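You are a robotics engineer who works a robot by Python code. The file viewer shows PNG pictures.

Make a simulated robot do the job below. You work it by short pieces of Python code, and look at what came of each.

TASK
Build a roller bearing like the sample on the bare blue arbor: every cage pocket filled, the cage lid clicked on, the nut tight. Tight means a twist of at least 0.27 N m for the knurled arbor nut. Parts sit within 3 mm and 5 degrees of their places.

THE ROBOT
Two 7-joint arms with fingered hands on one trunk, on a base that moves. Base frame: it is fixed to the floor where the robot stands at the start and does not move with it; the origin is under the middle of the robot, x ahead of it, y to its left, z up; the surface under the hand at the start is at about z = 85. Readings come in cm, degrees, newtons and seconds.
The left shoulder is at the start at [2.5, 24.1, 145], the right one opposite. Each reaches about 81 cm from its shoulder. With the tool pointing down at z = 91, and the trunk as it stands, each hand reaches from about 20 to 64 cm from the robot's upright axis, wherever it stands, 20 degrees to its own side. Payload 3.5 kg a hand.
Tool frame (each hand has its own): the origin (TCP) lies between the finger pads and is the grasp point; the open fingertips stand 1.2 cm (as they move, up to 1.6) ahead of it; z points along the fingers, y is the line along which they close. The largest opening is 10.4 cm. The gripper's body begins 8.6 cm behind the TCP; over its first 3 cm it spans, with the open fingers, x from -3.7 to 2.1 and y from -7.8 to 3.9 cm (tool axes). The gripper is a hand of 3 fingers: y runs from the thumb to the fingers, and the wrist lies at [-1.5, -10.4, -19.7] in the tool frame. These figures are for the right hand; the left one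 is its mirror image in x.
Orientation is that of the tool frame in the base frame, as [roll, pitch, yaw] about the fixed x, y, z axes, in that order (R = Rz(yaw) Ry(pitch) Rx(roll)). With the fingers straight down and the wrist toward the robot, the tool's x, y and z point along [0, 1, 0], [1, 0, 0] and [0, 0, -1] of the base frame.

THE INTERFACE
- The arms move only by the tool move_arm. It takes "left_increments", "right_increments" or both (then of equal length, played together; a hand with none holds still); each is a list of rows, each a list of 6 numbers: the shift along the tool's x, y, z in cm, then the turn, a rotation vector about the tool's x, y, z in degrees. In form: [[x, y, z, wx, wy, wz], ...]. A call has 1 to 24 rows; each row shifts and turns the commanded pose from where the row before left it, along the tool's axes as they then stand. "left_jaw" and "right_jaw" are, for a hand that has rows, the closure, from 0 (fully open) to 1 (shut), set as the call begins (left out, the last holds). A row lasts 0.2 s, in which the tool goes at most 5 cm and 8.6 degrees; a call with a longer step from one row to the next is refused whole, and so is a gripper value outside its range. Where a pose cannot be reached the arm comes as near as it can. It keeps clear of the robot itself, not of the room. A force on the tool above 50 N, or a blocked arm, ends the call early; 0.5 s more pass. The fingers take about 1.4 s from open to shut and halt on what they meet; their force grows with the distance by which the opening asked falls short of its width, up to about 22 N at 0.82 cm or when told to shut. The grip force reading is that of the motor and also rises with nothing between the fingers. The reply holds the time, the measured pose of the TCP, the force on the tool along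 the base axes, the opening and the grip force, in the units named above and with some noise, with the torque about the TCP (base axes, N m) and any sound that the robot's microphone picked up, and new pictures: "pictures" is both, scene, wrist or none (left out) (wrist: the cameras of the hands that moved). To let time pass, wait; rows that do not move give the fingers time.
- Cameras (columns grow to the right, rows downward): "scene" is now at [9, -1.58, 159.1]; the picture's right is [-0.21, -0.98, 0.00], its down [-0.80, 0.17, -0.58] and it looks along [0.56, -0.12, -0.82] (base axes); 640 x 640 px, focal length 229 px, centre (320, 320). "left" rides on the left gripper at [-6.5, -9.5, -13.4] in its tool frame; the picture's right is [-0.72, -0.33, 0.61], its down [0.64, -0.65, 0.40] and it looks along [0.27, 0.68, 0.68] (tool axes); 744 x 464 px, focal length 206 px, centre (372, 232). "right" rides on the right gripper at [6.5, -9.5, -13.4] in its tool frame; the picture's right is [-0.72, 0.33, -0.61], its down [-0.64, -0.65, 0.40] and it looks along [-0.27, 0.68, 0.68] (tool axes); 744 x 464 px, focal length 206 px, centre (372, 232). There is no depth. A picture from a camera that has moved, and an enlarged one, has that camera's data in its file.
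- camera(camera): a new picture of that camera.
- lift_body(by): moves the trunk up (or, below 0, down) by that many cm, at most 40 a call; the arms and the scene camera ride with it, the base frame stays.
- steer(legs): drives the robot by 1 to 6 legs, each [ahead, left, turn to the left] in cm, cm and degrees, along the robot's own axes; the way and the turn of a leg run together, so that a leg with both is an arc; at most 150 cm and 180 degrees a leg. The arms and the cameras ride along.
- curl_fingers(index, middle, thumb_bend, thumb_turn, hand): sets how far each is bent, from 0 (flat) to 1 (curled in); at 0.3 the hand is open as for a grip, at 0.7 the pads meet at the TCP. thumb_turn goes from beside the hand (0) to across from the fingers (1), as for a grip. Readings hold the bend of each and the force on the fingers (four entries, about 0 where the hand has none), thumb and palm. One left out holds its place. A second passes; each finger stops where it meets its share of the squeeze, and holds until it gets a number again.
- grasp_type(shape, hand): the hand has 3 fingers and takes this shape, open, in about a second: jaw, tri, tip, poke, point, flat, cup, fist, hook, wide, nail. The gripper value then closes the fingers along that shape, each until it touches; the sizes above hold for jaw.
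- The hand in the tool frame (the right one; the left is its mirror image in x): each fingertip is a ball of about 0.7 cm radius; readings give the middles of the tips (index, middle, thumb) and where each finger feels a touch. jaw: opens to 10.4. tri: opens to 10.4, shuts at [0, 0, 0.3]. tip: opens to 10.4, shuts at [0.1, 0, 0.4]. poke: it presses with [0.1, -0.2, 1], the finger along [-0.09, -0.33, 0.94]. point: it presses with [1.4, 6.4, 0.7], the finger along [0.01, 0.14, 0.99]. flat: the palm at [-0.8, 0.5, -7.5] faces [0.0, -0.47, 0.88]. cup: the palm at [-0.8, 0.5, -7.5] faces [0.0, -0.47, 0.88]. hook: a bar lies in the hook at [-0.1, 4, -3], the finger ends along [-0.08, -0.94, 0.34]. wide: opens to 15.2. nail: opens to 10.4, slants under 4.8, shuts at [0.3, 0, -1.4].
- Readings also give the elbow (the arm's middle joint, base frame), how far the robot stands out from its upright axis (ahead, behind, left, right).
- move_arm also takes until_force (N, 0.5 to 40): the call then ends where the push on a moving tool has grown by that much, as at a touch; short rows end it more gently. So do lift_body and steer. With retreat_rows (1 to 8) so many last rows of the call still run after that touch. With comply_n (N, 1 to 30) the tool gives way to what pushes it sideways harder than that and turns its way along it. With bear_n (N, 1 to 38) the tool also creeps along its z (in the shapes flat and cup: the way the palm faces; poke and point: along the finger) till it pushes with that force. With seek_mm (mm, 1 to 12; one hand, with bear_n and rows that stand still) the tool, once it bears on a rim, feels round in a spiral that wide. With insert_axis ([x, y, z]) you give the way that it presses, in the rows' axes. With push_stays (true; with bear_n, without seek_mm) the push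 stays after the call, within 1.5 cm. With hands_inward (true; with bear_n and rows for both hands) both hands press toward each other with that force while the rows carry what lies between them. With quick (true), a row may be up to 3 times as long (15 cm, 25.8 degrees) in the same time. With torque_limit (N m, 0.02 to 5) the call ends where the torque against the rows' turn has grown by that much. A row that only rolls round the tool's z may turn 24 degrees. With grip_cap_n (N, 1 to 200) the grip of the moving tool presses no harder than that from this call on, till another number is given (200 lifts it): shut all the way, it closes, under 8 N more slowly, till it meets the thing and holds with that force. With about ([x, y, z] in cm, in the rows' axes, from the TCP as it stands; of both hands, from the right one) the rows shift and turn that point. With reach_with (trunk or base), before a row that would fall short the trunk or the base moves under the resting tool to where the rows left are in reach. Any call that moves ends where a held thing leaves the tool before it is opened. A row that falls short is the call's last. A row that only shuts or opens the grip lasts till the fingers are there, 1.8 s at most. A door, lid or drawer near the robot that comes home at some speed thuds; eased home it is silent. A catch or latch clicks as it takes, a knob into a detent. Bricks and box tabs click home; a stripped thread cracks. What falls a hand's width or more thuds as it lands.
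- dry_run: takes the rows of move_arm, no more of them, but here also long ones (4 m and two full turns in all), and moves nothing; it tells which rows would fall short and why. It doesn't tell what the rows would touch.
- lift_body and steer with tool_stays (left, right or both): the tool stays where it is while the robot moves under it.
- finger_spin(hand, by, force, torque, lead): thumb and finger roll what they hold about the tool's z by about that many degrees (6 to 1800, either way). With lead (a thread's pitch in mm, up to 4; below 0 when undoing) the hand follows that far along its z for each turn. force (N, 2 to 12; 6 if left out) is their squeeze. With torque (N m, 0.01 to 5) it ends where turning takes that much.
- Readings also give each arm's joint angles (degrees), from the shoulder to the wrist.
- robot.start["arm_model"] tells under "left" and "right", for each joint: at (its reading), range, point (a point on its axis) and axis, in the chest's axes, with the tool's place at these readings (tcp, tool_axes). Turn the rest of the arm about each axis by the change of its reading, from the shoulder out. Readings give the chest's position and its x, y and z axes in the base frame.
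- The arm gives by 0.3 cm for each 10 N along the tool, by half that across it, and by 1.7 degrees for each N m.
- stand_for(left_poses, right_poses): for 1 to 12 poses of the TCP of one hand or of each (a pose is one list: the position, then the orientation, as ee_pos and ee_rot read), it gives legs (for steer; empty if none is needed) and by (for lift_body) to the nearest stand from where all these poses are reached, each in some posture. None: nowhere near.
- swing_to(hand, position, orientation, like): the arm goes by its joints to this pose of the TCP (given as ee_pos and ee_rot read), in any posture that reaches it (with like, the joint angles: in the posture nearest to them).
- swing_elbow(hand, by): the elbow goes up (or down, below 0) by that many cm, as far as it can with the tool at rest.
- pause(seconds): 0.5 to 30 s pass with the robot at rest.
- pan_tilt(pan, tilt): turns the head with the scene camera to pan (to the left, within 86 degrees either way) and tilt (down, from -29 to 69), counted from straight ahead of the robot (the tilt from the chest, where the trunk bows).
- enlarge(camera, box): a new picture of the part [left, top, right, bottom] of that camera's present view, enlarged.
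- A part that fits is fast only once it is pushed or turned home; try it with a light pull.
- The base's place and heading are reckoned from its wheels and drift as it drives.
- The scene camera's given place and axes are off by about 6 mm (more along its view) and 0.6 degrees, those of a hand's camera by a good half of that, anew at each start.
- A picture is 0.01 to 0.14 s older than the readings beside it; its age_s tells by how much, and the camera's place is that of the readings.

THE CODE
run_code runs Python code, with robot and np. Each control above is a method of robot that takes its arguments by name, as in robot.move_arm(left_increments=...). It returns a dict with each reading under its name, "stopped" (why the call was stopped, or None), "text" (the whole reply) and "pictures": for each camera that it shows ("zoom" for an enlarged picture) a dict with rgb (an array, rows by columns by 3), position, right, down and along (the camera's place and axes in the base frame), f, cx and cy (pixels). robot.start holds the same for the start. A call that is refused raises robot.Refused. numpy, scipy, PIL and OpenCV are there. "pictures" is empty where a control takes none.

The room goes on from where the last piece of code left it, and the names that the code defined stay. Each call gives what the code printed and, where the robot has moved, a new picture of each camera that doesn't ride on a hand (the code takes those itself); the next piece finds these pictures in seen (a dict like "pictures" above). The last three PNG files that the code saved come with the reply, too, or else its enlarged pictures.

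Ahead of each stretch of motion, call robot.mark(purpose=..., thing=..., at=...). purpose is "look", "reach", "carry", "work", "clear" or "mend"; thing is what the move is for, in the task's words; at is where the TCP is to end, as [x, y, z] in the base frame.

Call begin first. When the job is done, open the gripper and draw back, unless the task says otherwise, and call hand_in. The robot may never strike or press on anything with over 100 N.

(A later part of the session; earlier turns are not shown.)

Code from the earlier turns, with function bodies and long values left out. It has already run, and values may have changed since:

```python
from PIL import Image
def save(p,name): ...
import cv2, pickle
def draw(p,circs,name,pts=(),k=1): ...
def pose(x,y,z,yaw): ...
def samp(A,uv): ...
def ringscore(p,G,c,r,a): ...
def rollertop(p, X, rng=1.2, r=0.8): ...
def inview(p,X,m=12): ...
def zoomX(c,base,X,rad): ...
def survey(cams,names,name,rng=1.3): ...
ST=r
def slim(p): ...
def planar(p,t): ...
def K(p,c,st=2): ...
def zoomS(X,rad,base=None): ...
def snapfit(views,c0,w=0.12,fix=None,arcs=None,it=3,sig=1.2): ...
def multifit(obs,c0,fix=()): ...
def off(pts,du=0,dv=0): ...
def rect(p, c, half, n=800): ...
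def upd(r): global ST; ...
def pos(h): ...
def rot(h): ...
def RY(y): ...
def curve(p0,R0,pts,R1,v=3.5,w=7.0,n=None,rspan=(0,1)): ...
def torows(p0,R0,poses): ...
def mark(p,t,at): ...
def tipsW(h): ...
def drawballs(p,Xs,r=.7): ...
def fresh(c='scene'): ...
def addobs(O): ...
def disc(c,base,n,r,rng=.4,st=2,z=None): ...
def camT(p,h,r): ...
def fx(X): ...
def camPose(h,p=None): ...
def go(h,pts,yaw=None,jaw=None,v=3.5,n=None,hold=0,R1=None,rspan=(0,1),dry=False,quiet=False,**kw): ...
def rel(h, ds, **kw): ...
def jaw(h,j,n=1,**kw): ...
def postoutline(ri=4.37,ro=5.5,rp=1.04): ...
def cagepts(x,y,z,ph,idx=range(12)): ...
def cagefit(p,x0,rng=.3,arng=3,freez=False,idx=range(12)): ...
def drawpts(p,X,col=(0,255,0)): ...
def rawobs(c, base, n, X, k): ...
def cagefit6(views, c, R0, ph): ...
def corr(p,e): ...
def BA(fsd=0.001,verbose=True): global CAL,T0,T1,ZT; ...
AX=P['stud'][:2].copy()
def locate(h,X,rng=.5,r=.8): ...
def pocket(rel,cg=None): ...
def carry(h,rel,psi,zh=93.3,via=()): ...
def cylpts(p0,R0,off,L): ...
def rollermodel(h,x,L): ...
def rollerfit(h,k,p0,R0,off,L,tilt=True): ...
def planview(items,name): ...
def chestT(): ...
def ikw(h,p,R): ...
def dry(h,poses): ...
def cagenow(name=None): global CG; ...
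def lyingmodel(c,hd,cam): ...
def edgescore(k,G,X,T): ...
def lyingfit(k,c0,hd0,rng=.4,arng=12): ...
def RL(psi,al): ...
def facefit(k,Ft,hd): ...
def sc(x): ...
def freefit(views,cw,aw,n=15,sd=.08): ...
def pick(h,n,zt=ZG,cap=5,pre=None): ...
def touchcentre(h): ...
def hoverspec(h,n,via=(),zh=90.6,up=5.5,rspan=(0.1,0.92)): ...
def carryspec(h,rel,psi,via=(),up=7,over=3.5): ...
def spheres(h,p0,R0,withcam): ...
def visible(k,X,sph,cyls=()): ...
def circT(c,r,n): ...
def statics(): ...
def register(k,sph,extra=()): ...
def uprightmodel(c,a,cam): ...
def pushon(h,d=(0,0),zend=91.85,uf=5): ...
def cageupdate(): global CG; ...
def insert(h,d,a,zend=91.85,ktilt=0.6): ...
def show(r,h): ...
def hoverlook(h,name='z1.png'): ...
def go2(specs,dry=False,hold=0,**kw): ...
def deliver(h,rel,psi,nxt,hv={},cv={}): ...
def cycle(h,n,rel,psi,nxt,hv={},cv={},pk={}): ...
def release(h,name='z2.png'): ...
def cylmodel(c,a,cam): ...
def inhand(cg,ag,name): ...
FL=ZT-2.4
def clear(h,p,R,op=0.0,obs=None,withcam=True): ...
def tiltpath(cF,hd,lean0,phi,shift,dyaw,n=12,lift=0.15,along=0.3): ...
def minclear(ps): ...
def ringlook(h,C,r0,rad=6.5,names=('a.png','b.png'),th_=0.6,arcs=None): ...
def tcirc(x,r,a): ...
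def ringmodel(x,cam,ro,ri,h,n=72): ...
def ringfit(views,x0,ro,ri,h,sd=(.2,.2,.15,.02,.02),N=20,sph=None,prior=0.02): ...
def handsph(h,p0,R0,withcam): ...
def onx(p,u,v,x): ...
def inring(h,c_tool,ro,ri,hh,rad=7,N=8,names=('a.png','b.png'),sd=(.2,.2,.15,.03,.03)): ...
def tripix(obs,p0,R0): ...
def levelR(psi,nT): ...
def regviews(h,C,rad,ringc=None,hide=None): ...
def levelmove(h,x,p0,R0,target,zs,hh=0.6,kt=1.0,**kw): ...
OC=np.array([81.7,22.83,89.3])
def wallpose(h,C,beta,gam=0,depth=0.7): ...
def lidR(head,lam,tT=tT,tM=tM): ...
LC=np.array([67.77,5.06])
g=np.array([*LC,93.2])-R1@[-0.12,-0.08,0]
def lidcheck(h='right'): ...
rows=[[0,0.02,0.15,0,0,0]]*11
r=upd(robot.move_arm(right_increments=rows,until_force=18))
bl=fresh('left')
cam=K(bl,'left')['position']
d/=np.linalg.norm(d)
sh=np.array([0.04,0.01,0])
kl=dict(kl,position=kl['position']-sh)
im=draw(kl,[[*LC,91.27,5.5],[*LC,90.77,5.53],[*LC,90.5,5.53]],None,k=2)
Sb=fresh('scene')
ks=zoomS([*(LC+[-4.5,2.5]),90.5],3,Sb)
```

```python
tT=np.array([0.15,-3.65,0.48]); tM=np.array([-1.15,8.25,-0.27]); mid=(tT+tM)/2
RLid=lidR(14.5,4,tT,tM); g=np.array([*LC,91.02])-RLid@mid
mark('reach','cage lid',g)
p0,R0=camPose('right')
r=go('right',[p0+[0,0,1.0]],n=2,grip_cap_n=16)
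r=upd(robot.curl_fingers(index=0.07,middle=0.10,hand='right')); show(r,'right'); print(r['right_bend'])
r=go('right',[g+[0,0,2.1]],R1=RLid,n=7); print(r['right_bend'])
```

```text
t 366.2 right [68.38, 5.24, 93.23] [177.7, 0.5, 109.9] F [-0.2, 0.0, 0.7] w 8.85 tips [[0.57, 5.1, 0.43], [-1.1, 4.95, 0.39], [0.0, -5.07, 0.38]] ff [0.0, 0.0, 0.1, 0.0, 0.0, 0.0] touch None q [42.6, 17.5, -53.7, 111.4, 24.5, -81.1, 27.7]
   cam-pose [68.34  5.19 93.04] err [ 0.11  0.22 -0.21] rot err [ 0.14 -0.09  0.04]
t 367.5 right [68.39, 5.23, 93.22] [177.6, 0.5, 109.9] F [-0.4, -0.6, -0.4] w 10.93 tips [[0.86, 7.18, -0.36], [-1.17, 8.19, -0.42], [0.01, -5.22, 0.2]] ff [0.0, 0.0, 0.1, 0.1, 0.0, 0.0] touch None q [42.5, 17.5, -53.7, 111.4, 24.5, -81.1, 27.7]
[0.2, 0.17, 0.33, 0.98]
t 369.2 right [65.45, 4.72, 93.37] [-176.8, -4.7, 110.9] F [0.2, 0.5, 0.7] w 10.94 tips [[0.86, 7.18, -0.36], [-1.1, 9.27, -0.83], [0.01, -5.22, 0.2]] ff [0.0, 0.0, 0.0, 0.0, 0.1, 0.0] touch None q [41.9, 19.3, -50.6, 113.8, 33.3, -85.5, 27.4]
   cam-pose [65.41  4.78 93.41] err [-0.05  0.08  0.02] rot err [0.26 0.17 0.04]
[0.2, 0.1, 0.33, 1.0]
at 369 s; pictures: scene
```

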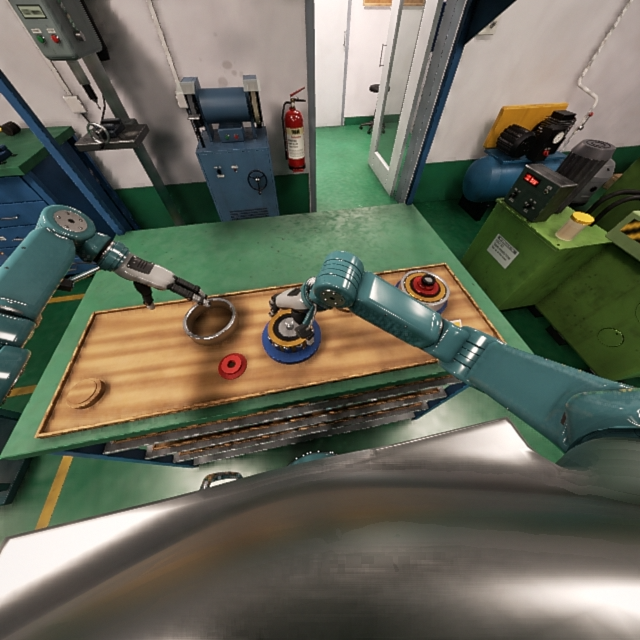

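```python
r=upd(robot.curl_fingers(index=0.06,hand='right')); show(r,'right'); print(r['right_bend'])
if r['right_bend'][0]>0.1:
    r=upd(robot.pause(seconds=0.8)); show(r,'right'); print(r['right_bend'])
```

```text
t 370.1 right [65.47, 4.74, 93.37] [-176.8, -4.7, 110.9] F [-0.3, 0.5, 0.2] w 10.94 tips [[0.86, 7.18, -0.36], [-1.1, 9.27, -0.83], [0.01, -5.22, 0.2]] ff [0.0, 0.0, 0.0, 0.1, 0.0, 0.1] touch None q [42.0, 19.3, -50.7, 113.8, 33.2, -85.5, 27.4]
[0.2, 0.1, 0.33, 1.0]
t 370.9 right [65.47, 4.73, 93.37] [-176.8, -4.7, 110.9] F [0.0, -0.1, -0.1] w 10.95 tips [[0.92, 7.17, -0.35], [-1.1, 9.27, -0.83], [0.01, -5.22, 0.2]] ff [0.1, 0.0, 0.0, 0.1, 0.0, 0.0] touch None q [42.0, 19.3, -50.7, 113.8, 33.2, -85.5, 27.4]
[0.2, 0.1, 0.33, 1.0]
at 371 s; pictures: scene
```

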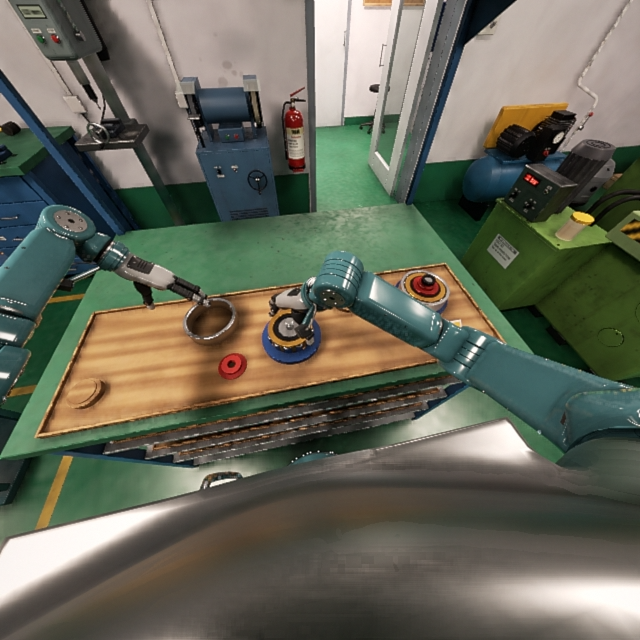

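```python
r=upd(robot.curl_fingers(index=0.08,middle=0.11,thumb_bend=0.40,hand='right')); show(r,'right'); print(r['right_bend'])
if r['right_bend'][0]>0.1:
    r=upd(robot.pause(seconds=1.0)); show(r,'right'); print(r['right_bend'])
```

```text
t 372.2 right [65.47, 4.73, 93.37] [-176.8, -4.7, 110.9] F [-0.5, 0.4, 0.1] w 11.77 tips [[0.92, 7.17, -0.35], [-1.12, 9.16, -0.62], [0.17, -6.02, 0.08]] ff [0.0, 0.1, 0.0, 0.0, 0.0, 0.0] touch None q [42.0, 19.3, -50.7, 113.8, 33.2, -85.5, 27.4]
[0.19, 0.11, 0.11, 1.0]
t 373.2 right [65.47, 4.73, 93.37] [-176.8, -4.7, 110.9] F [1.3, 0.2, -0.8] w 11.77 tips [[0.92, 7.17, -0.35], [-1.12, 9.16, -0.62], [0.28, -5.96, 0.07]] ff [0.0, 0.0, 0.0, 0.1, 0.0, 0.0] touch None q [42.0, 19.3, -50.7, 113.8, 33.2, -85.5, 27.4]
[0.19, 0.11, 0.11, 1.0]
at 373 s; pictures: scene
```

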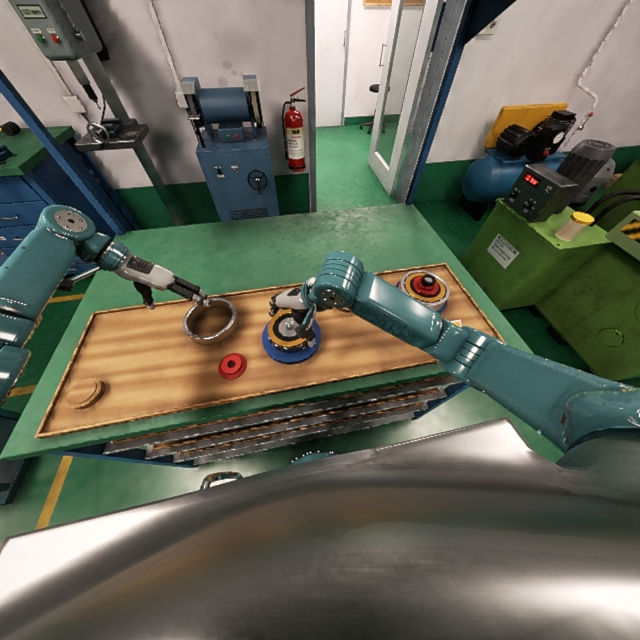

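```python
r=upd(robot.curl_fingers(index=0.20,hand='right')); show(r,'right'); print(r['right_bend'])
r=upd(robot.curl_fingers(index=0.08,hand='right')); show(r,'right'); print(r['right_bend'])
```

```text
t 374.0 right [65.47, 4.73, 93.37] [-176.8, -4.7, 110.9] F [0.1, 0.1, -0.3] w 11.84 tips [[0.68, 7.37, -0.36], [-1.12, 9.16, -0.62], [0.29, -6.0, 0.02]] ff [0.1, 0.1, 0.0, 0.0, 0.1, 0.0] touch None q [42.0, 19.3, -50.7, 113.8, 33.2, -85.5, 27.4]
[0.2, 0.11, 0.11, 1.0]
t 374.9 right [65.47, 4.73, 93.37] [-176.8, -4.7, 110.9] F [0.0, -0.2, -0.4] w 13.3 tips [[0.99, 8.66, -1.38], [-1.12, 9.16, -0.62], [0.38, -6.03, 0.15]] ff [0.1, 0.0, 0.0, 0.0, 0.1, 0.0] touch None q [42.0, 19.3, -50.7, 113.8, 33.2, -85.5, 27.4]
[0.09, 0.11, 0.33, 1.0]
at 375 s; pictures: scene
```

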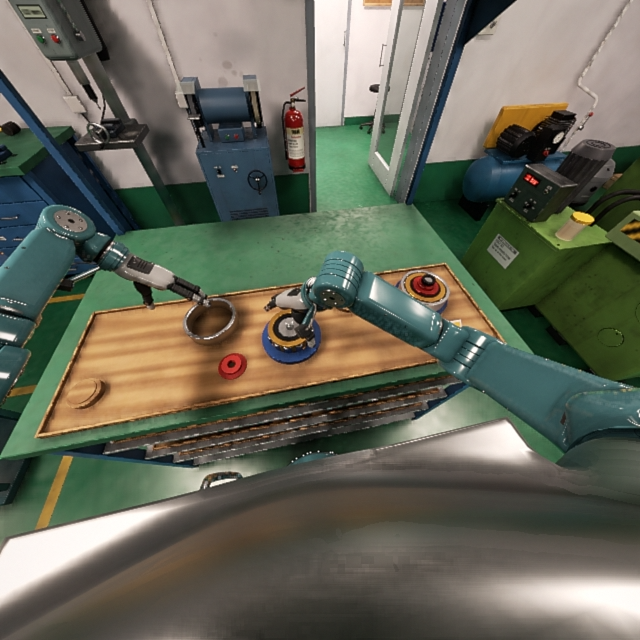

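```python
vs,p1,R0=regviews('right',np.array([*AX,90.8]),8.5,hide=[(AX,4.3,90.5,91.3),(AX,5.6,90.5,91.2)])
sh=camPose('right')[0]-p1
r=go('right',[g+sh+[0,0,1],g+sh],R1=RLid,v=1.0,until_force=3)
r=upd(robot.curl_fingers(thumb_bend=0.58,hand='right')); show(r,'right'); print(r['right_bend'])
vs,p0,R0=regviews('right',np.array([*AX,90.8]),8.5,hide=[(AX,4.3,90.5,91.3),(AX,5.6,90.5,91.2)]); print(R0.T@(np.array([*LC,91.0])-p0),mid)
```

```text
view 0 reg [-0.02  0.03  0.  ] 5.29 140
view 1 reg [0. 0. 0.] 0 0
view 2 reg [0.27 0.2  0.  ] 5.42 170
t 376.4 right [65.47, 4.65, 91.3] [-177.1, -4.3, 111.0] F [0.3, -0.6, 0.7] w 13.34 tips [[0.98, 8.72, -1.53], [-1.12, 9.16, -0.62], [0.13, -5.97, 0.09]] ff [0.0, 0.0, 0.0, 0.0, 0.1, 0.0] touch None q [39.9, 19.9, -51.8, 112.4, 31.1, -82.1, 26.6]
   cam-pose [65.42  4.61 91.37] err [-0.02 -0.12  0.08] rot err [-0.13 -0.29  0.05]
t 377.6 right [65.46, 4.65, 91.32] [-177.1, -4.3, 110.9] F [-0.1, 0.7, -0.5] w 12.1 tips [[0.98, 8.72, -1.53], [-1.12, 9.16, -0.62], [0.34, -4.65, 0.38]] ff [0.0, 0.0, 0.1, 0.1, 0.0, 0.0] touch None q [39.9, 19.9, -51.8, 112.4, 31.2, -82.1, 26.6]
[0.08, 0.11, 0.33, 1.0]
view 0 reg [ 0.04 -0.06  0.  ] 5.18 132
view 1 reg [0. 0. 0.] 0 0
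view 2 reg [0.27 0.21 0.  ] 5.41 160
[-0.51  2.39  0.23] [-0.5  2.3  0.1]
at 378 s; pictures: scene, 1497_zoom.png, 1499_zoom.png, 1500_zoom.png
```

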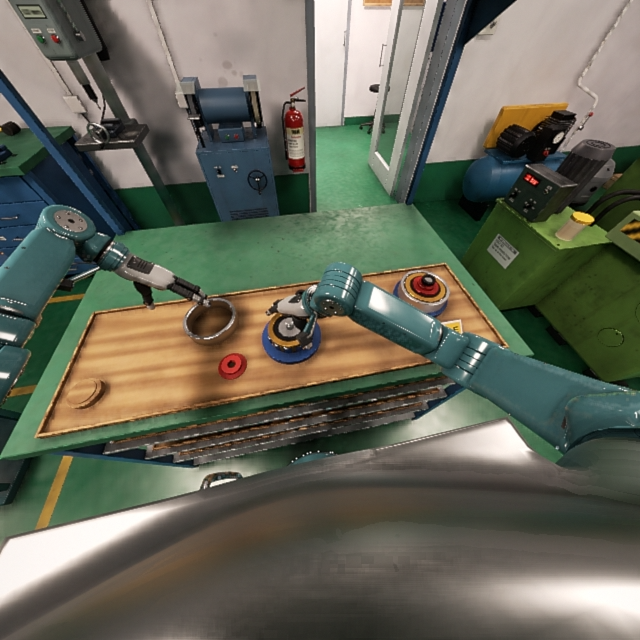

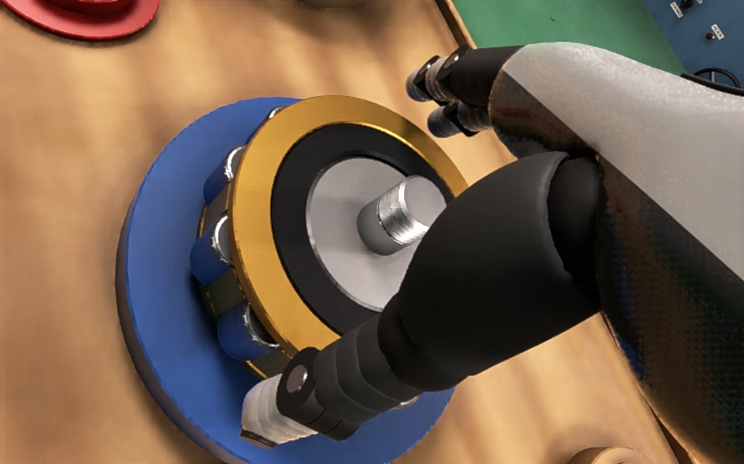

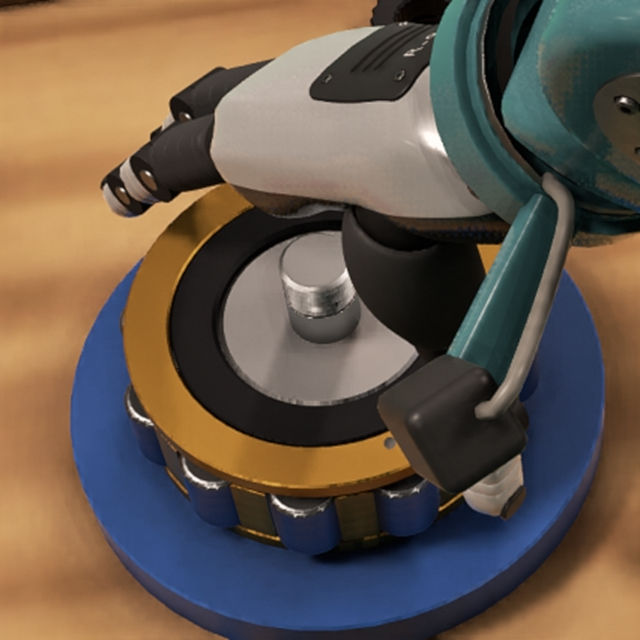

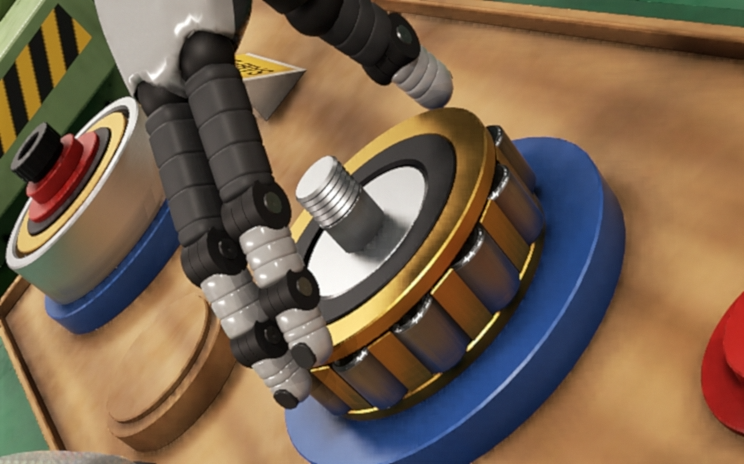

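```python
r=upd(robot.move_arm(right_increments=[[0,0.05,0.09,0,0,0]]))
r=upd(robot.curl_fingers(middle=0.24,thumb_bend=0.72,hand='right')); show(r,'right')
r=upd(robot.pause(seconds=0.6)); show(r,'right'); F0=np.array(r['right_ft_force'])
ff=r['right_finger forces']
if min(ff[1],ff[4])>5:
    mark('work','cage lid',pos('right')+[0,0,.3])
    r=rel('right',[[0,0,.12]]*3+[[0,0,0]]*3)
    x=lidcheck()
```

```text
t 379.4 right [65.38, 4.75, 91.46] [-176.9, -4.3, 110.9] F [-3.0, 0.2, 2.5] w 10.94 tips [[0.98, 8.72, -1.53], [-1.16, 8.48, -0.34], [0.25, -3.52, 0.56]] ff [0.1, 9.5, 0.0, 0.1, 13.5, 0.1] touch [None, [-1.1, 8.04, -0.55], [0.26, -2.87, 0.2]] q [39.9, 19.9, -51.8, 112.5, 31.3, -82.3, 26.7]
t 380.0 right [65.4, 4.76, 91.46] [-176.9, -4.4, 110.9] F [-2.7, 0.3, 2.6] w 10.95 tips [[0.98, 8.72, -1.53], [-1.16, 8.48, -0.34], [0.25, -3.52, 0.56]] ff [0.0, 9.9, 0.0, 0.0, 13.4, 0.0] touch [None, [-1.18, 8.01, -0.47], [0.24, -3.01, 0.2]] q [39.9, 19.9, -51.8, 112.5, 31.3, -82.2, 26.6]
t 381.2 right [65.41, 4.66, 91.44] [-176.9, -4.2, 111.0] F [-2.1, 0.6, -3.4] w 10.95 tips [[0.98, 8.72, -1.53], [-1.16, 8.48, -0.34], [0.25, -3.52, 0.56]] ff [0.1, 10.1, 0.0, 0.0, 12.1, 0.0] touch [None, [-1.12, 8.01, -0.46], [0.17, -3.05, 0.26]] q [40.0, 19.9, -51.7, 112.5, 31.4, -82.5, 26.6]
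   cam-pose [65.34  4.66 91.34]
view 0 reg [-0.07 -0.07  0.  ] 5.03 136
view 1 reg [0. 0. 0.] 0 0
view 2 reg [0.27 0.22 0.  ] 5.36 158
lid [67.8   5.1  91.26] [-0.26  0.42] 10.780787618113022
at 381 s; pictures: scene, a.png, b.png, c.png
```

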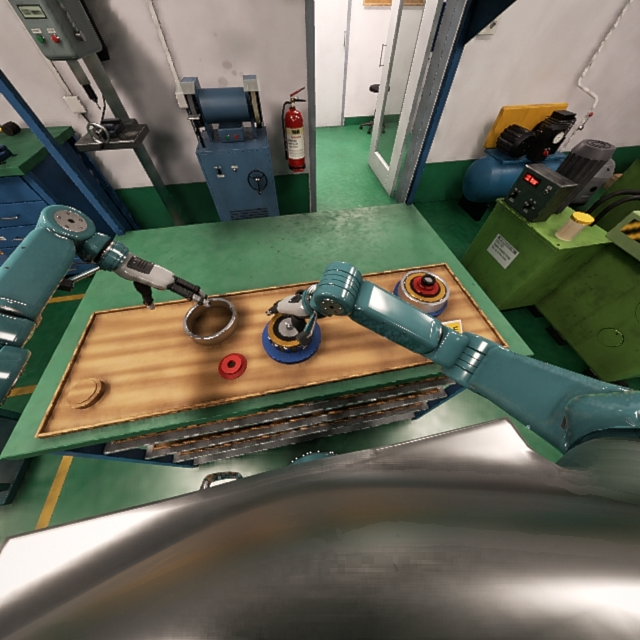

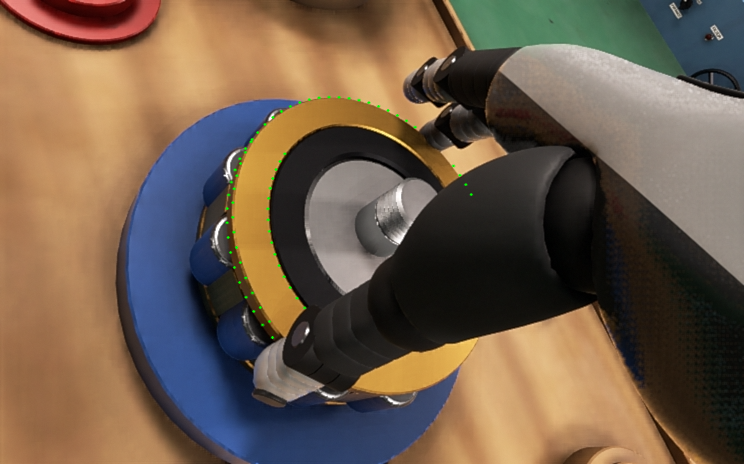

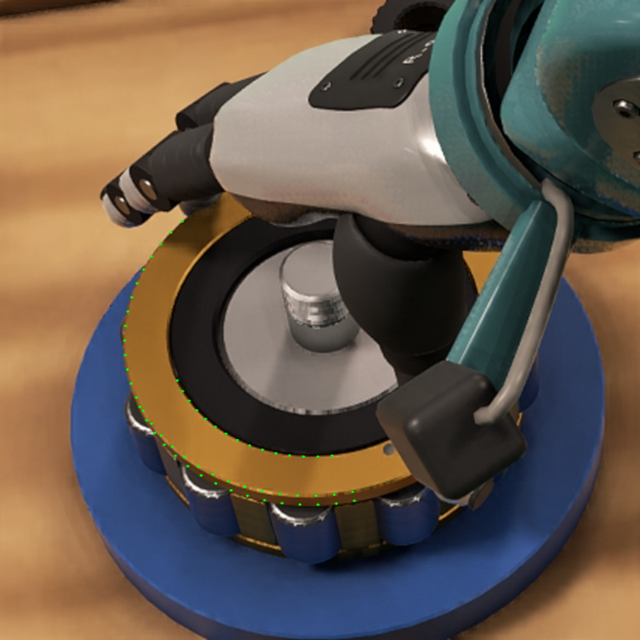

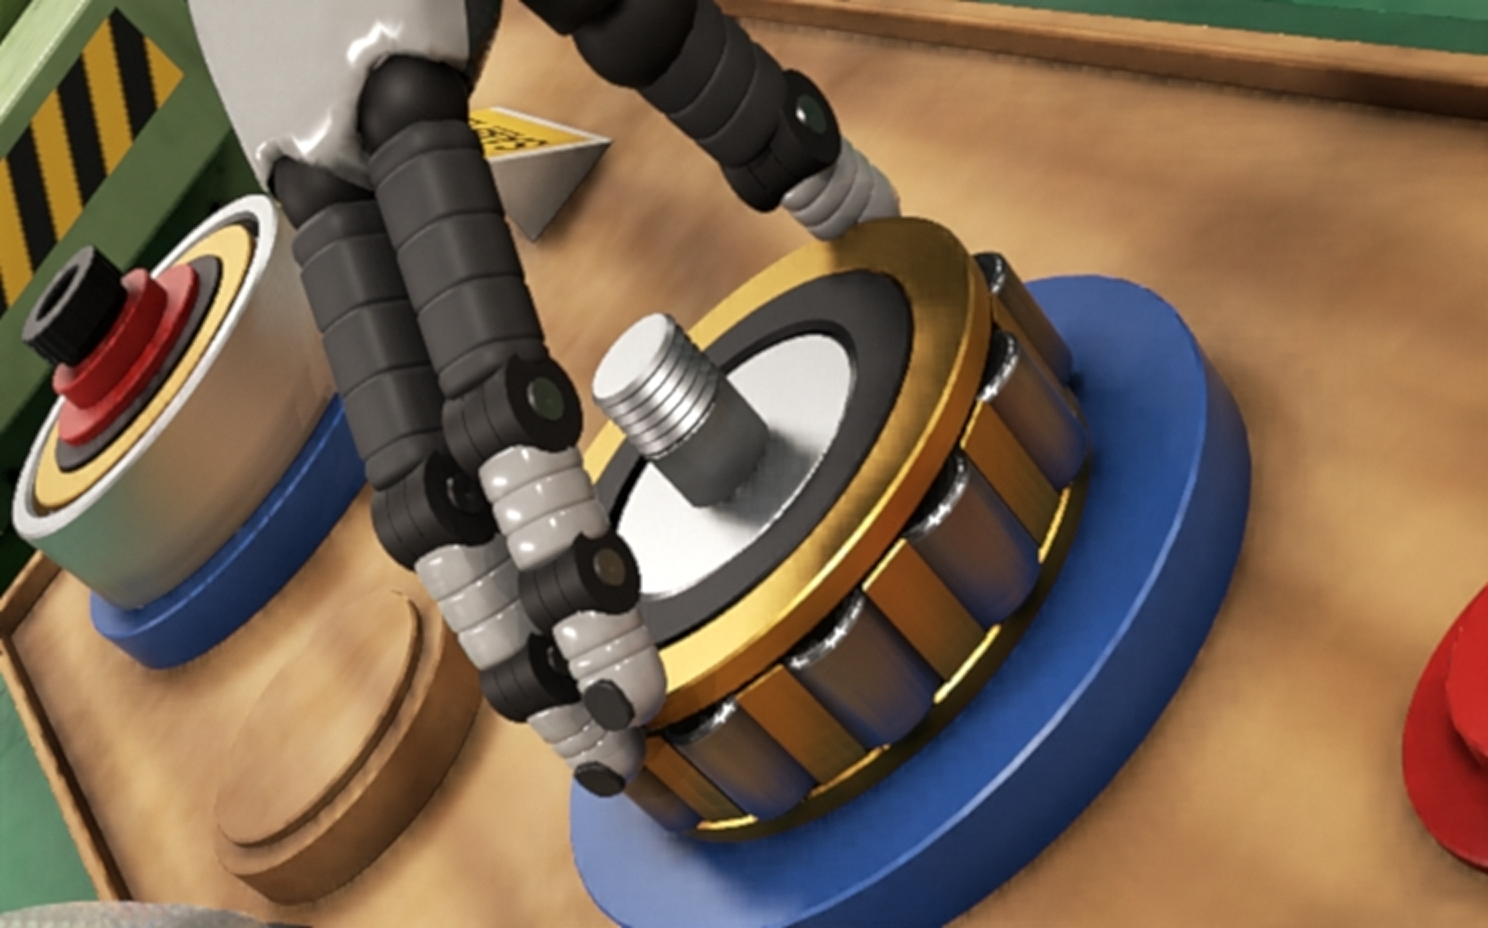

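```python
r=rel('right',[[-.06,0.01,.12],[-.06,0.01,.12]]+[[0,0,0]]*3)
x=lidcheck()
```

```text
t 382.3 right [65.3, 4.68, 91.5] [-176.8, -4.4, 110.9] F [-1.5, -0.3, -6.1] w 10.94 tips [[0.98, 8.72, -1.53], [-1.16, 8.48, -0.34], [0.25, -3.52, 0.56]] ff [0.0, 9.9, 0.1, 0.1, 11.7, 0.0] touch [None, [-1.19, 7.99, -0.23], [0.21, -2.99, 0.45]] q [40.1, 19.7, -51.7, 112.6, 31.4, -82.9, 26.8]
   cam-pose [65.35  4.72 91.6 ]
view 0 reg [ 0.06 -0.04  0.  ] 5.05 134
view 1 reg [0. 0. 0.] 0 0
view 2 reg [0.27 0.22 0.  ] 5.13 161
lid [67.81  5.1  91.26] [-0.41  0.45] 10.92947535749178
at 382 s; pictures: scene, a.png, b.png, c.png
```

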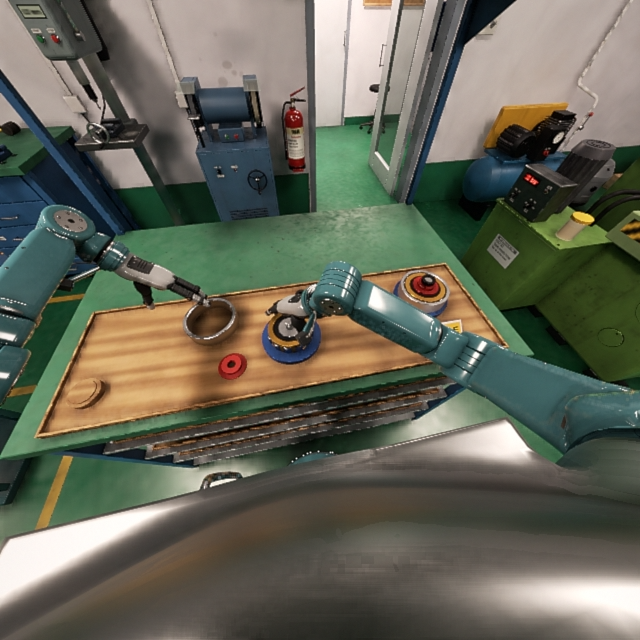

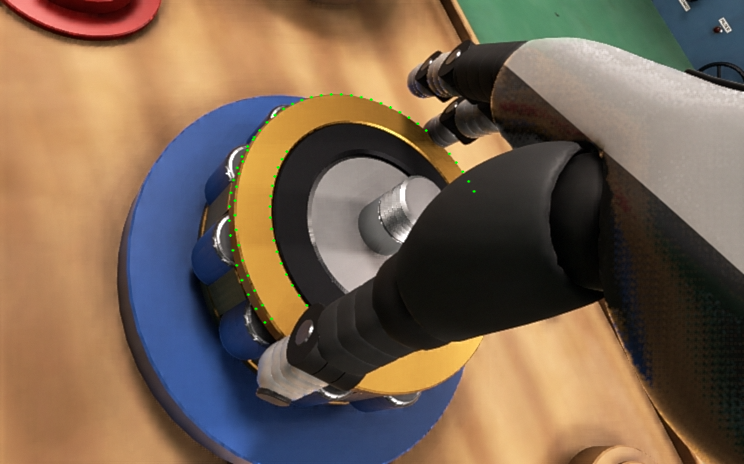

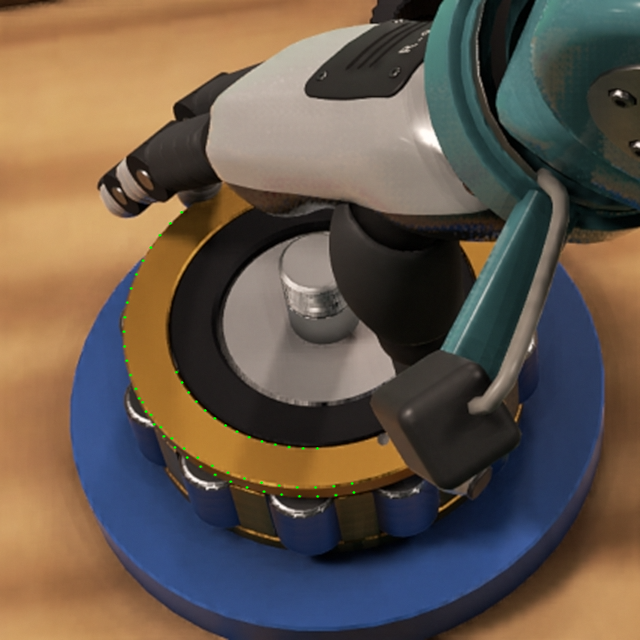

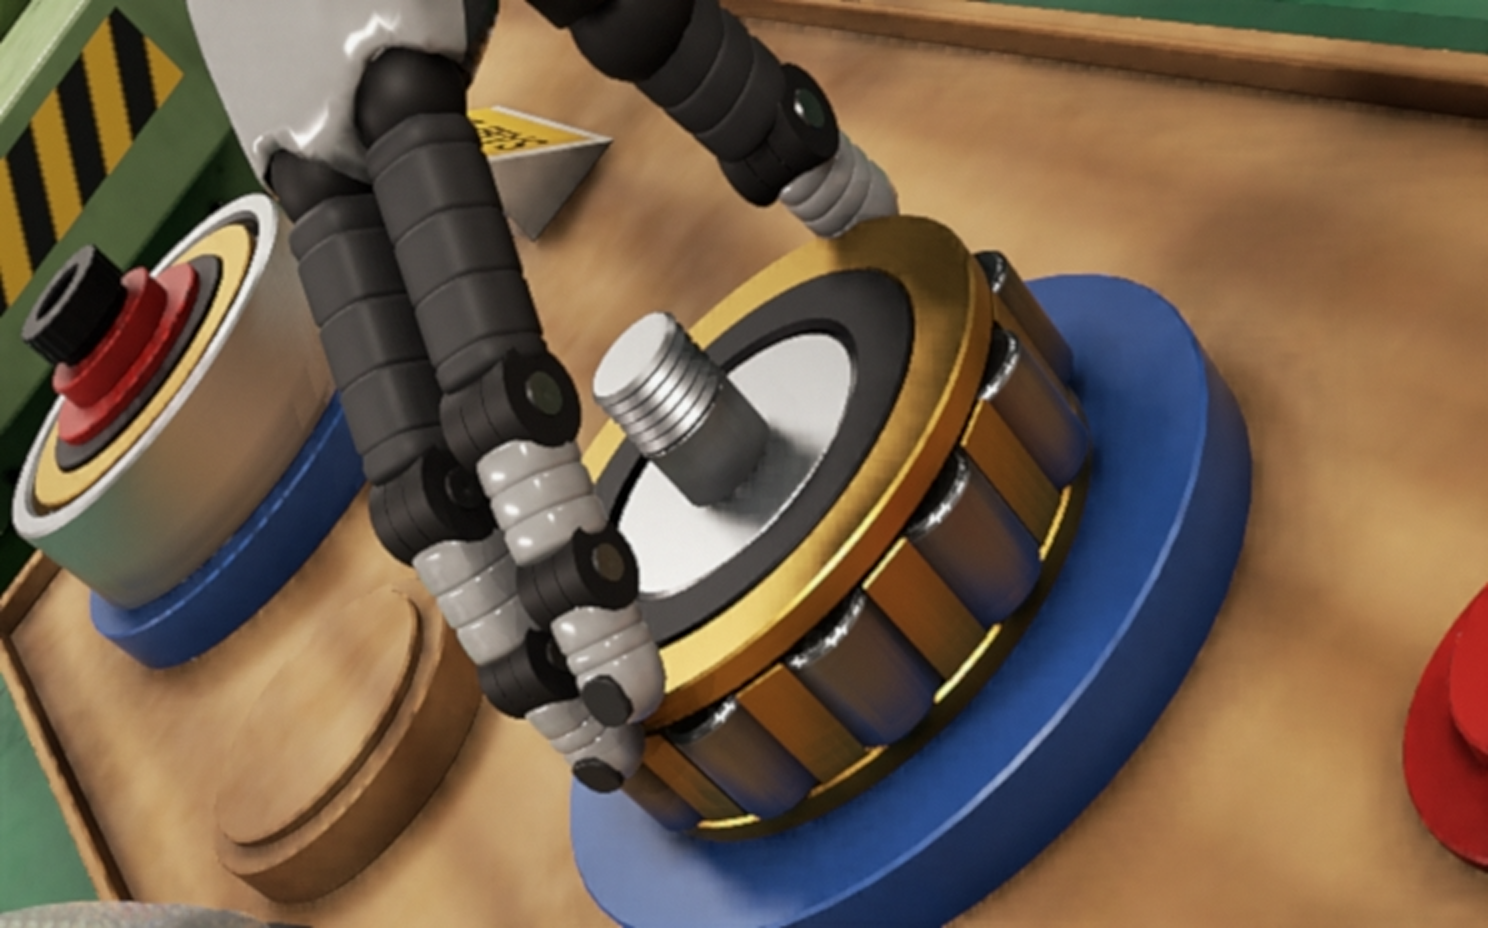

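```python
r=rel('right',[[0,0,-.15],[0,0,-.12]])
mark('clear','cage lid',pos('right')+[0,0,5])
r=upd(robot.curl_fingers(middle=0.10,thumb_bend=0.45,hand='right')); show(r,'right'); print(r['right_bend'])
if max(r['right_finger forces'])>0.6:
    r=upd(robot.pause(seconds=0.7)); show(r,'right'); print(r['right_bend'])
print(robot.start['arm_model']['right'])
```

```text
t 382.8 right [65.31, 4.69, 91.48] [-176.9, -4.4, 110.8] F [-2.0, -0.3, -3.7] w 10.95 tips [[0.98, 8.72, -1.53], [-1.16, 8.48, -0.34], [0.23, -3.5, 0.61]] ff [0.0, 10.1, 0.1, 0.1, 12.3, 0.1] touch [None, [-1.19, 8.09, -0.3], [0.15, -2.94, 0.31]] q [40.0, 19.7, -51.7, 112.7, 31.3, -82.7, 26.8]
   cam-pose [65.34  4.66 91.4 ]
t 383.8 right [65.34, 4.69, 91.53] [-177.2, -4.3, 111.0] F [0.2, -0.2, -0.6] w 11.87 tips [[0.98, 8.72, -1.53], [-1.1, 9.21, -0.68], [-0.18, -4.33, 0.55]] ff [0.1, 0.0, 0.0, 0.0, 0.0, 0.0] touch None q [40.0, 19.8, -51.7, 112.8, 31.2, -82.6, 26.8]
[0.08, 0.1, 0.33, 1.0]
{'at': [18.41, 32.4, -7.46, 108.08, 27.51, -82.7, 15.8], 'range': [[-66.0, 170.0], [-23.0, 147.0], [-147.0, 147.0], [2.0, 144.0], [-164.0, 164.0], [-115.0, 115.0], [-172.0, 172.0]], 'point': [[2.0, -17.35, 0.0], [2.0, -24.05, 0.0], [4.41, -28.9, -7.25], [12.81, -39.9, -23.45], [21.81, -38.85, -21.11], [37.57, -33.73, -11.95], [40.94, -33.74, -16.3]], 'axis': [[0.0, -1.0, 0.0], [-0.9488, 0.0, -0.3159], [0.2667, -0.5358, -0.8011], [-0.0447, -0.8372, 0.5451], [0.8324, 0.2705, 0.4836], [0.2155, -0.9621, 0.1672], [0.6121, -0.0003, -0.7907]], 'slides': [False, False, False, False, False, False, False], 'tcp': [48.27, -32.23, -31.54], 'tool_axes': [[-0.0002, 1.0, -0.0005], [0.9999, 0.0002, 0.013], [0.013, -0.0005, -0.9999]]}
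at 384 s; pictures: scene
```

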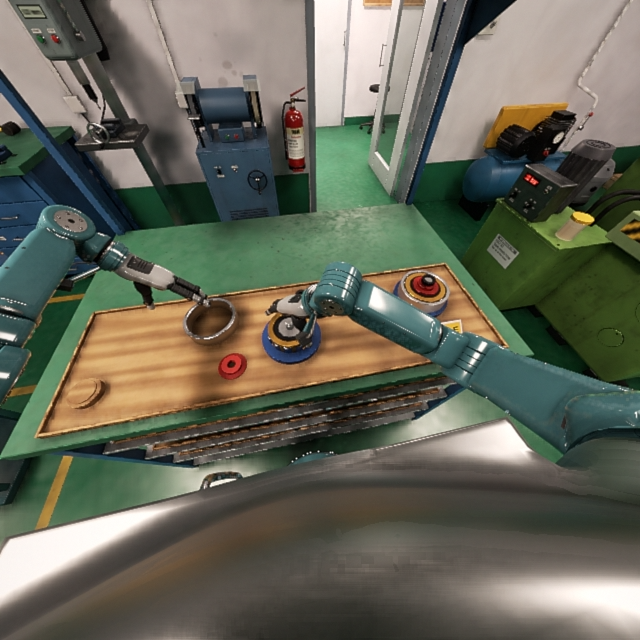

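```python
bl=fresh('left'); kl=K(zoomX('left',bl,OC-[0,0,1],9),'left'); kl=dict(kl,position=kl['position']-np.array([0.27,0.22,0])); ks=zoomS(OC-[0,0,1],9,fresh('scene'))
for rr in (6.65,6.15): print(snapfit([kl,ks],[*OC,rr],w=0.15),snapfit([ks],[*OC,rr],w=0.15,fix=[2]))
draw(kl,[[*OC,6.7],[*OC,5.95]],'a.png',k=1.5); draw(ks,[[*OC,6.7],[*OC,5.95],[OC[0],OC[1],FL,5.95]],'b.png',k=1.3)
for beta in (55,60,65):
  for gam in (0,6):
    o=[]
    for h in ('left','right'):
        pw,Rw=wallpose(h,OC,beta,gam); q,e=ikw(h,pw,Rw)
        p0,R0=camPose(h); path=curve(p0,R0,[p0+[0,0,8] if h=='right' else p0+[0,0,.1],pw+[0,0,8],pw],Rw,v=3)
        ext=np.array([1.0,0.6,-0.3]) if h=='right' else np.array([1.2,0,-0.3])
        t=robot.dry_run(**{h+'_increments':torows(p0,R0,path+[(pw+ext,Rw)])})['text'].split('\n')[0][:110]
        o.append((np.round(q).tolist(),round(e,2),len(path),t))
    print(beta,gam); print('  L',o[0]); print('  R',o[1])
```

```text
[ 81.57  22.79  89.37   6.74   0.02 147.  ] [81.67 22.81 89.3   6.74  0.02 76.  ]
[ 81.73  22.87  89.27   6.11   0.01 120.  ] [81.69 22.87 89.3   6.1   0.01 83.  ]
55 0
  L ([76.0, 15.0, -49.0, 11.0, 84.0, -95.0, -119.0], np.float64(0.23), 5, 'left hand would fall short: row 5, 6 (row 5: the arm is stretched; short by 0.6 cm and 1.0 degrees; the last p')
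  R ([64.0, -8.0, -67.0, 53.0, 61.0, -55.0, -20.0], np.float64(0.0), 13, 'every row is in reach')
55 6
  L ([70.0, 22.0, -51.0, 32.0, 83.0, -93.0, -106.0], np.float64(0.0), 5, 'left hand would fall short: row 6 (row 6: the arm is stretched; short by 0.5 cm and 0.0 degrees; another postu')
  R ([68.0, -13.0, -69.0, 45.0, 63.0, -59.0, -21.0], np.float64(0.0), 13, 'every row is in reach')
60 0
  L ([69.0, 23.0, -47.0, 31.0, 87.0, -93.0, -105.0], np.float64(0.0), 5, 'left hand would fall short: row 6 (row 6: the arm is stretched; short by 0.5 cm and 0.0 degrees; the last pose')
  R ([65.0, -10.0, -65.0, 47.0, 66.0, -56.0, -31.0], np.float64(0.0), 13, 'every row is in reach')
60 6
  L ([67.0, 26.0, -49.0, 42.0, 84.0, -91.0, -98.0], np.float64(0.0), 5, 'every row is in reach')
  R ([70.0, -15.0, -69.0, 38.0, 69.0, -59.0, -31.0], np.float64(0.01), 13, 'every row is in reach')
65 0
  L ([64.0, 28.0, -45.0, 42.0, 88.0, -91.0, -96.0], np.float64(0.0), 5, 'every row is in reach')
  R ([64.0, -14.0, -54.0, 39.0, 62.0, -61.0, -44.0], np.float64(0.0), 13, 'every row is in reach')
65 6
  L ([64.0, 29.0, -48.0, 49.0, 84.0, -89.0, -90.0], np.float64(0.0), 5, 'every row is in reach')
  R ([70.0, -20.0, -57.0, 28.0, 64.0, -62.0, -44.0], np.float64(0.0), 13, 'right hand would fall short: row 14 (row 14: joint 2 at its end (1 is at the shoulder); short by 0.7 cm and 0.')
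at 384 s; pictures: scene, a.png, b.png
```

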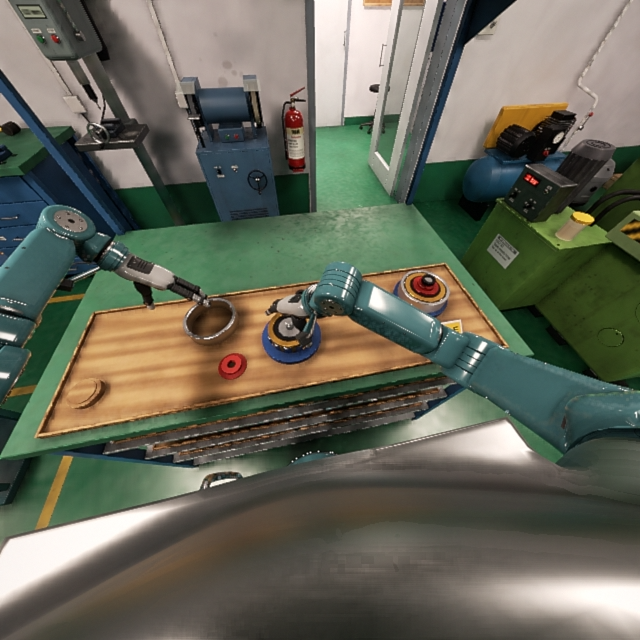

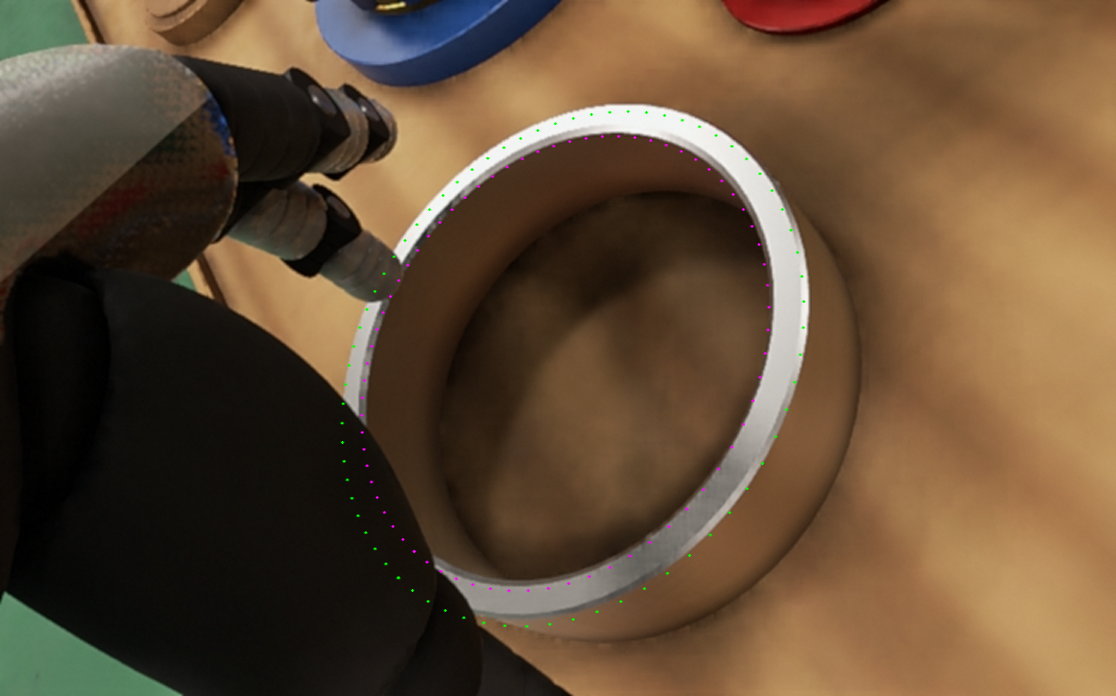

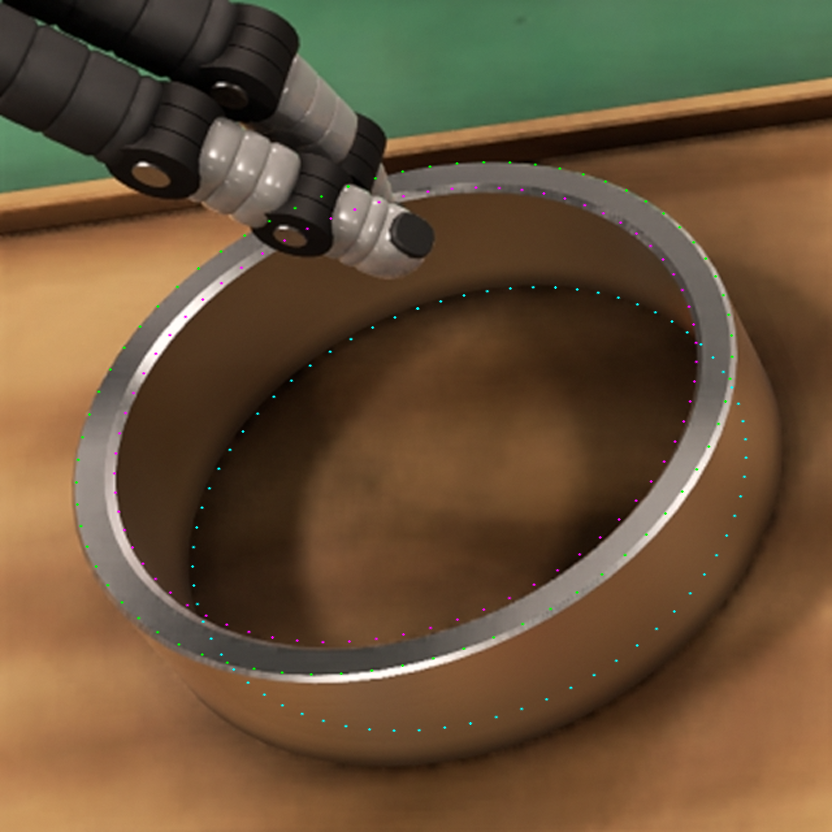

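```python
OC=np.array([81.68,22.84,89.3])
pR,RR=wallpose('right',OC,65,0,0.7); pL,RLf=wallpose('left',OC,65,0,0.7)
pR=pR-RR@[-0.15,-0.05,0]; pL=pL-RLf@[0.15,-0.05,0]
p0,R0=camPose('right')
r=upd(robot.move_arm(right_increments=torows(p0,R0,[(p0+[0,0,z],R0) for z in (0.7,2.4,4.4)]))); show(r,'right')
mark('reach','outer ring',pR)
p0,R0=camPose('right')
sp={'right':dict(pts=[p0+[1,1,2.5],pR+[0,0,8],pR+[0,0,2.3]],R1=RR,jaw=0.7,rspan=(0,0.9)),'left':dict(pts=[pL+[0,0,2.3]],R1=RLf,jaw=0.7)}
r=go2(sp,hold=1,grip_cap_n=200)
def rimlook(h,C,rad=8):
    b=fresh(h); p0,R0=camPose(h,b); k=K(zoomX(h,b,C,rad),h); o='left' if h=='right' else 'right'
    s1=handsph(h,p0,R0,False); s2=handsph(o,*camPose(o),False); s=(np.concatenate([s1[0],s2[0]]),np.concatenate([s1[1],s2[1]]))
    x,sc_,ims=ringfit([k],[*C,0,0],6.72,5.97,3.55,sph=[s],N=14,sd=(.2,.2,.08,.002,.002)); print(h,x[:3],round(sc_,2),'tool',R0.T@(x[:3]-p0)); return x,p0,R0,ims[0]
xl,pl,Rl,il=rimlook('left',OC); xr,pr,Rr,ir=rimlook('right',OC); save(il,'a.png'); save(ir,'b.png')
ks=zoomS(OC+[0,0,2],11,fresh('scene')); draw(ks,[[*OC,6.72]],'c.png',[pl+Rl@t for t in ST['left_fingertips']]+[pr+Rr@t for t in ST['right_fingertips']])
```

```text
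t 384.9 right [65.44, 4.75, 95.82] [-177.2, -4.3, 111.0] F [0.2, -0.5, 0.0] w 11.88 tips [[0.98, 8.72, -1.53], [-1.1, 9.21, -0.68], [-0.18, -4.33, 0.55]] ff [0.1, 0.1, 0.0, 0.0, 0.1, 0.0] touch None q [44.2, 18.6, -49.3, 115.9, 34.8, -89.5, 28.3]
t 387.3 right [78.82, 17.24, 91.15] [-179.8, -0.2, 155.3] F [-0.1, 0.3, 0.8] w 3.18 tips [[0.57, 2.25, 0.4], [-1.05, 2.2, 0.39], [0.01, -2.31, 0.31]] ff [0.0, 0.1, 0.0, 0.1, 0.1, 0.0] touch None q [69.2, -10.7, -65.5, 43.5, 73.3, -59.1, -38.1]
   cam-pose [78.8  17.21 91.08] err [-0.08  0.02 -0.18] rot err [-0.19  0.25  0.22]
t 387.3 left [84.25, 28.48, 91.32] [179.9, 0.4, -25.3] F [-0.1, 0.8, -1.0] w 3.05 tips [[-0.61, 2.29, 0.44], [0.95, 2.14, 0.38], [0.01, -2.35, 0.26]] ff [0.1, 0.0, 0.0, 0.0, 0.0, 0.1] touch None q [64.7, 29.4, -44.6, 46.5, 88.6, -93.0, -92.6]
   cam-pose [84.11 28.67 91.36] err [-0.1   0.06  0.1 ] rot err [-0.03  0.35 -0.09]
left [81.57 23.01 89.37] 2.93 tool [0.12 6.2  2.02]
right [81.55 22.62 89.28] 3.52 tool [-0.23  6.08  1.76]
at 387 s; pictures: scene, a.png, b.png, c.png
```

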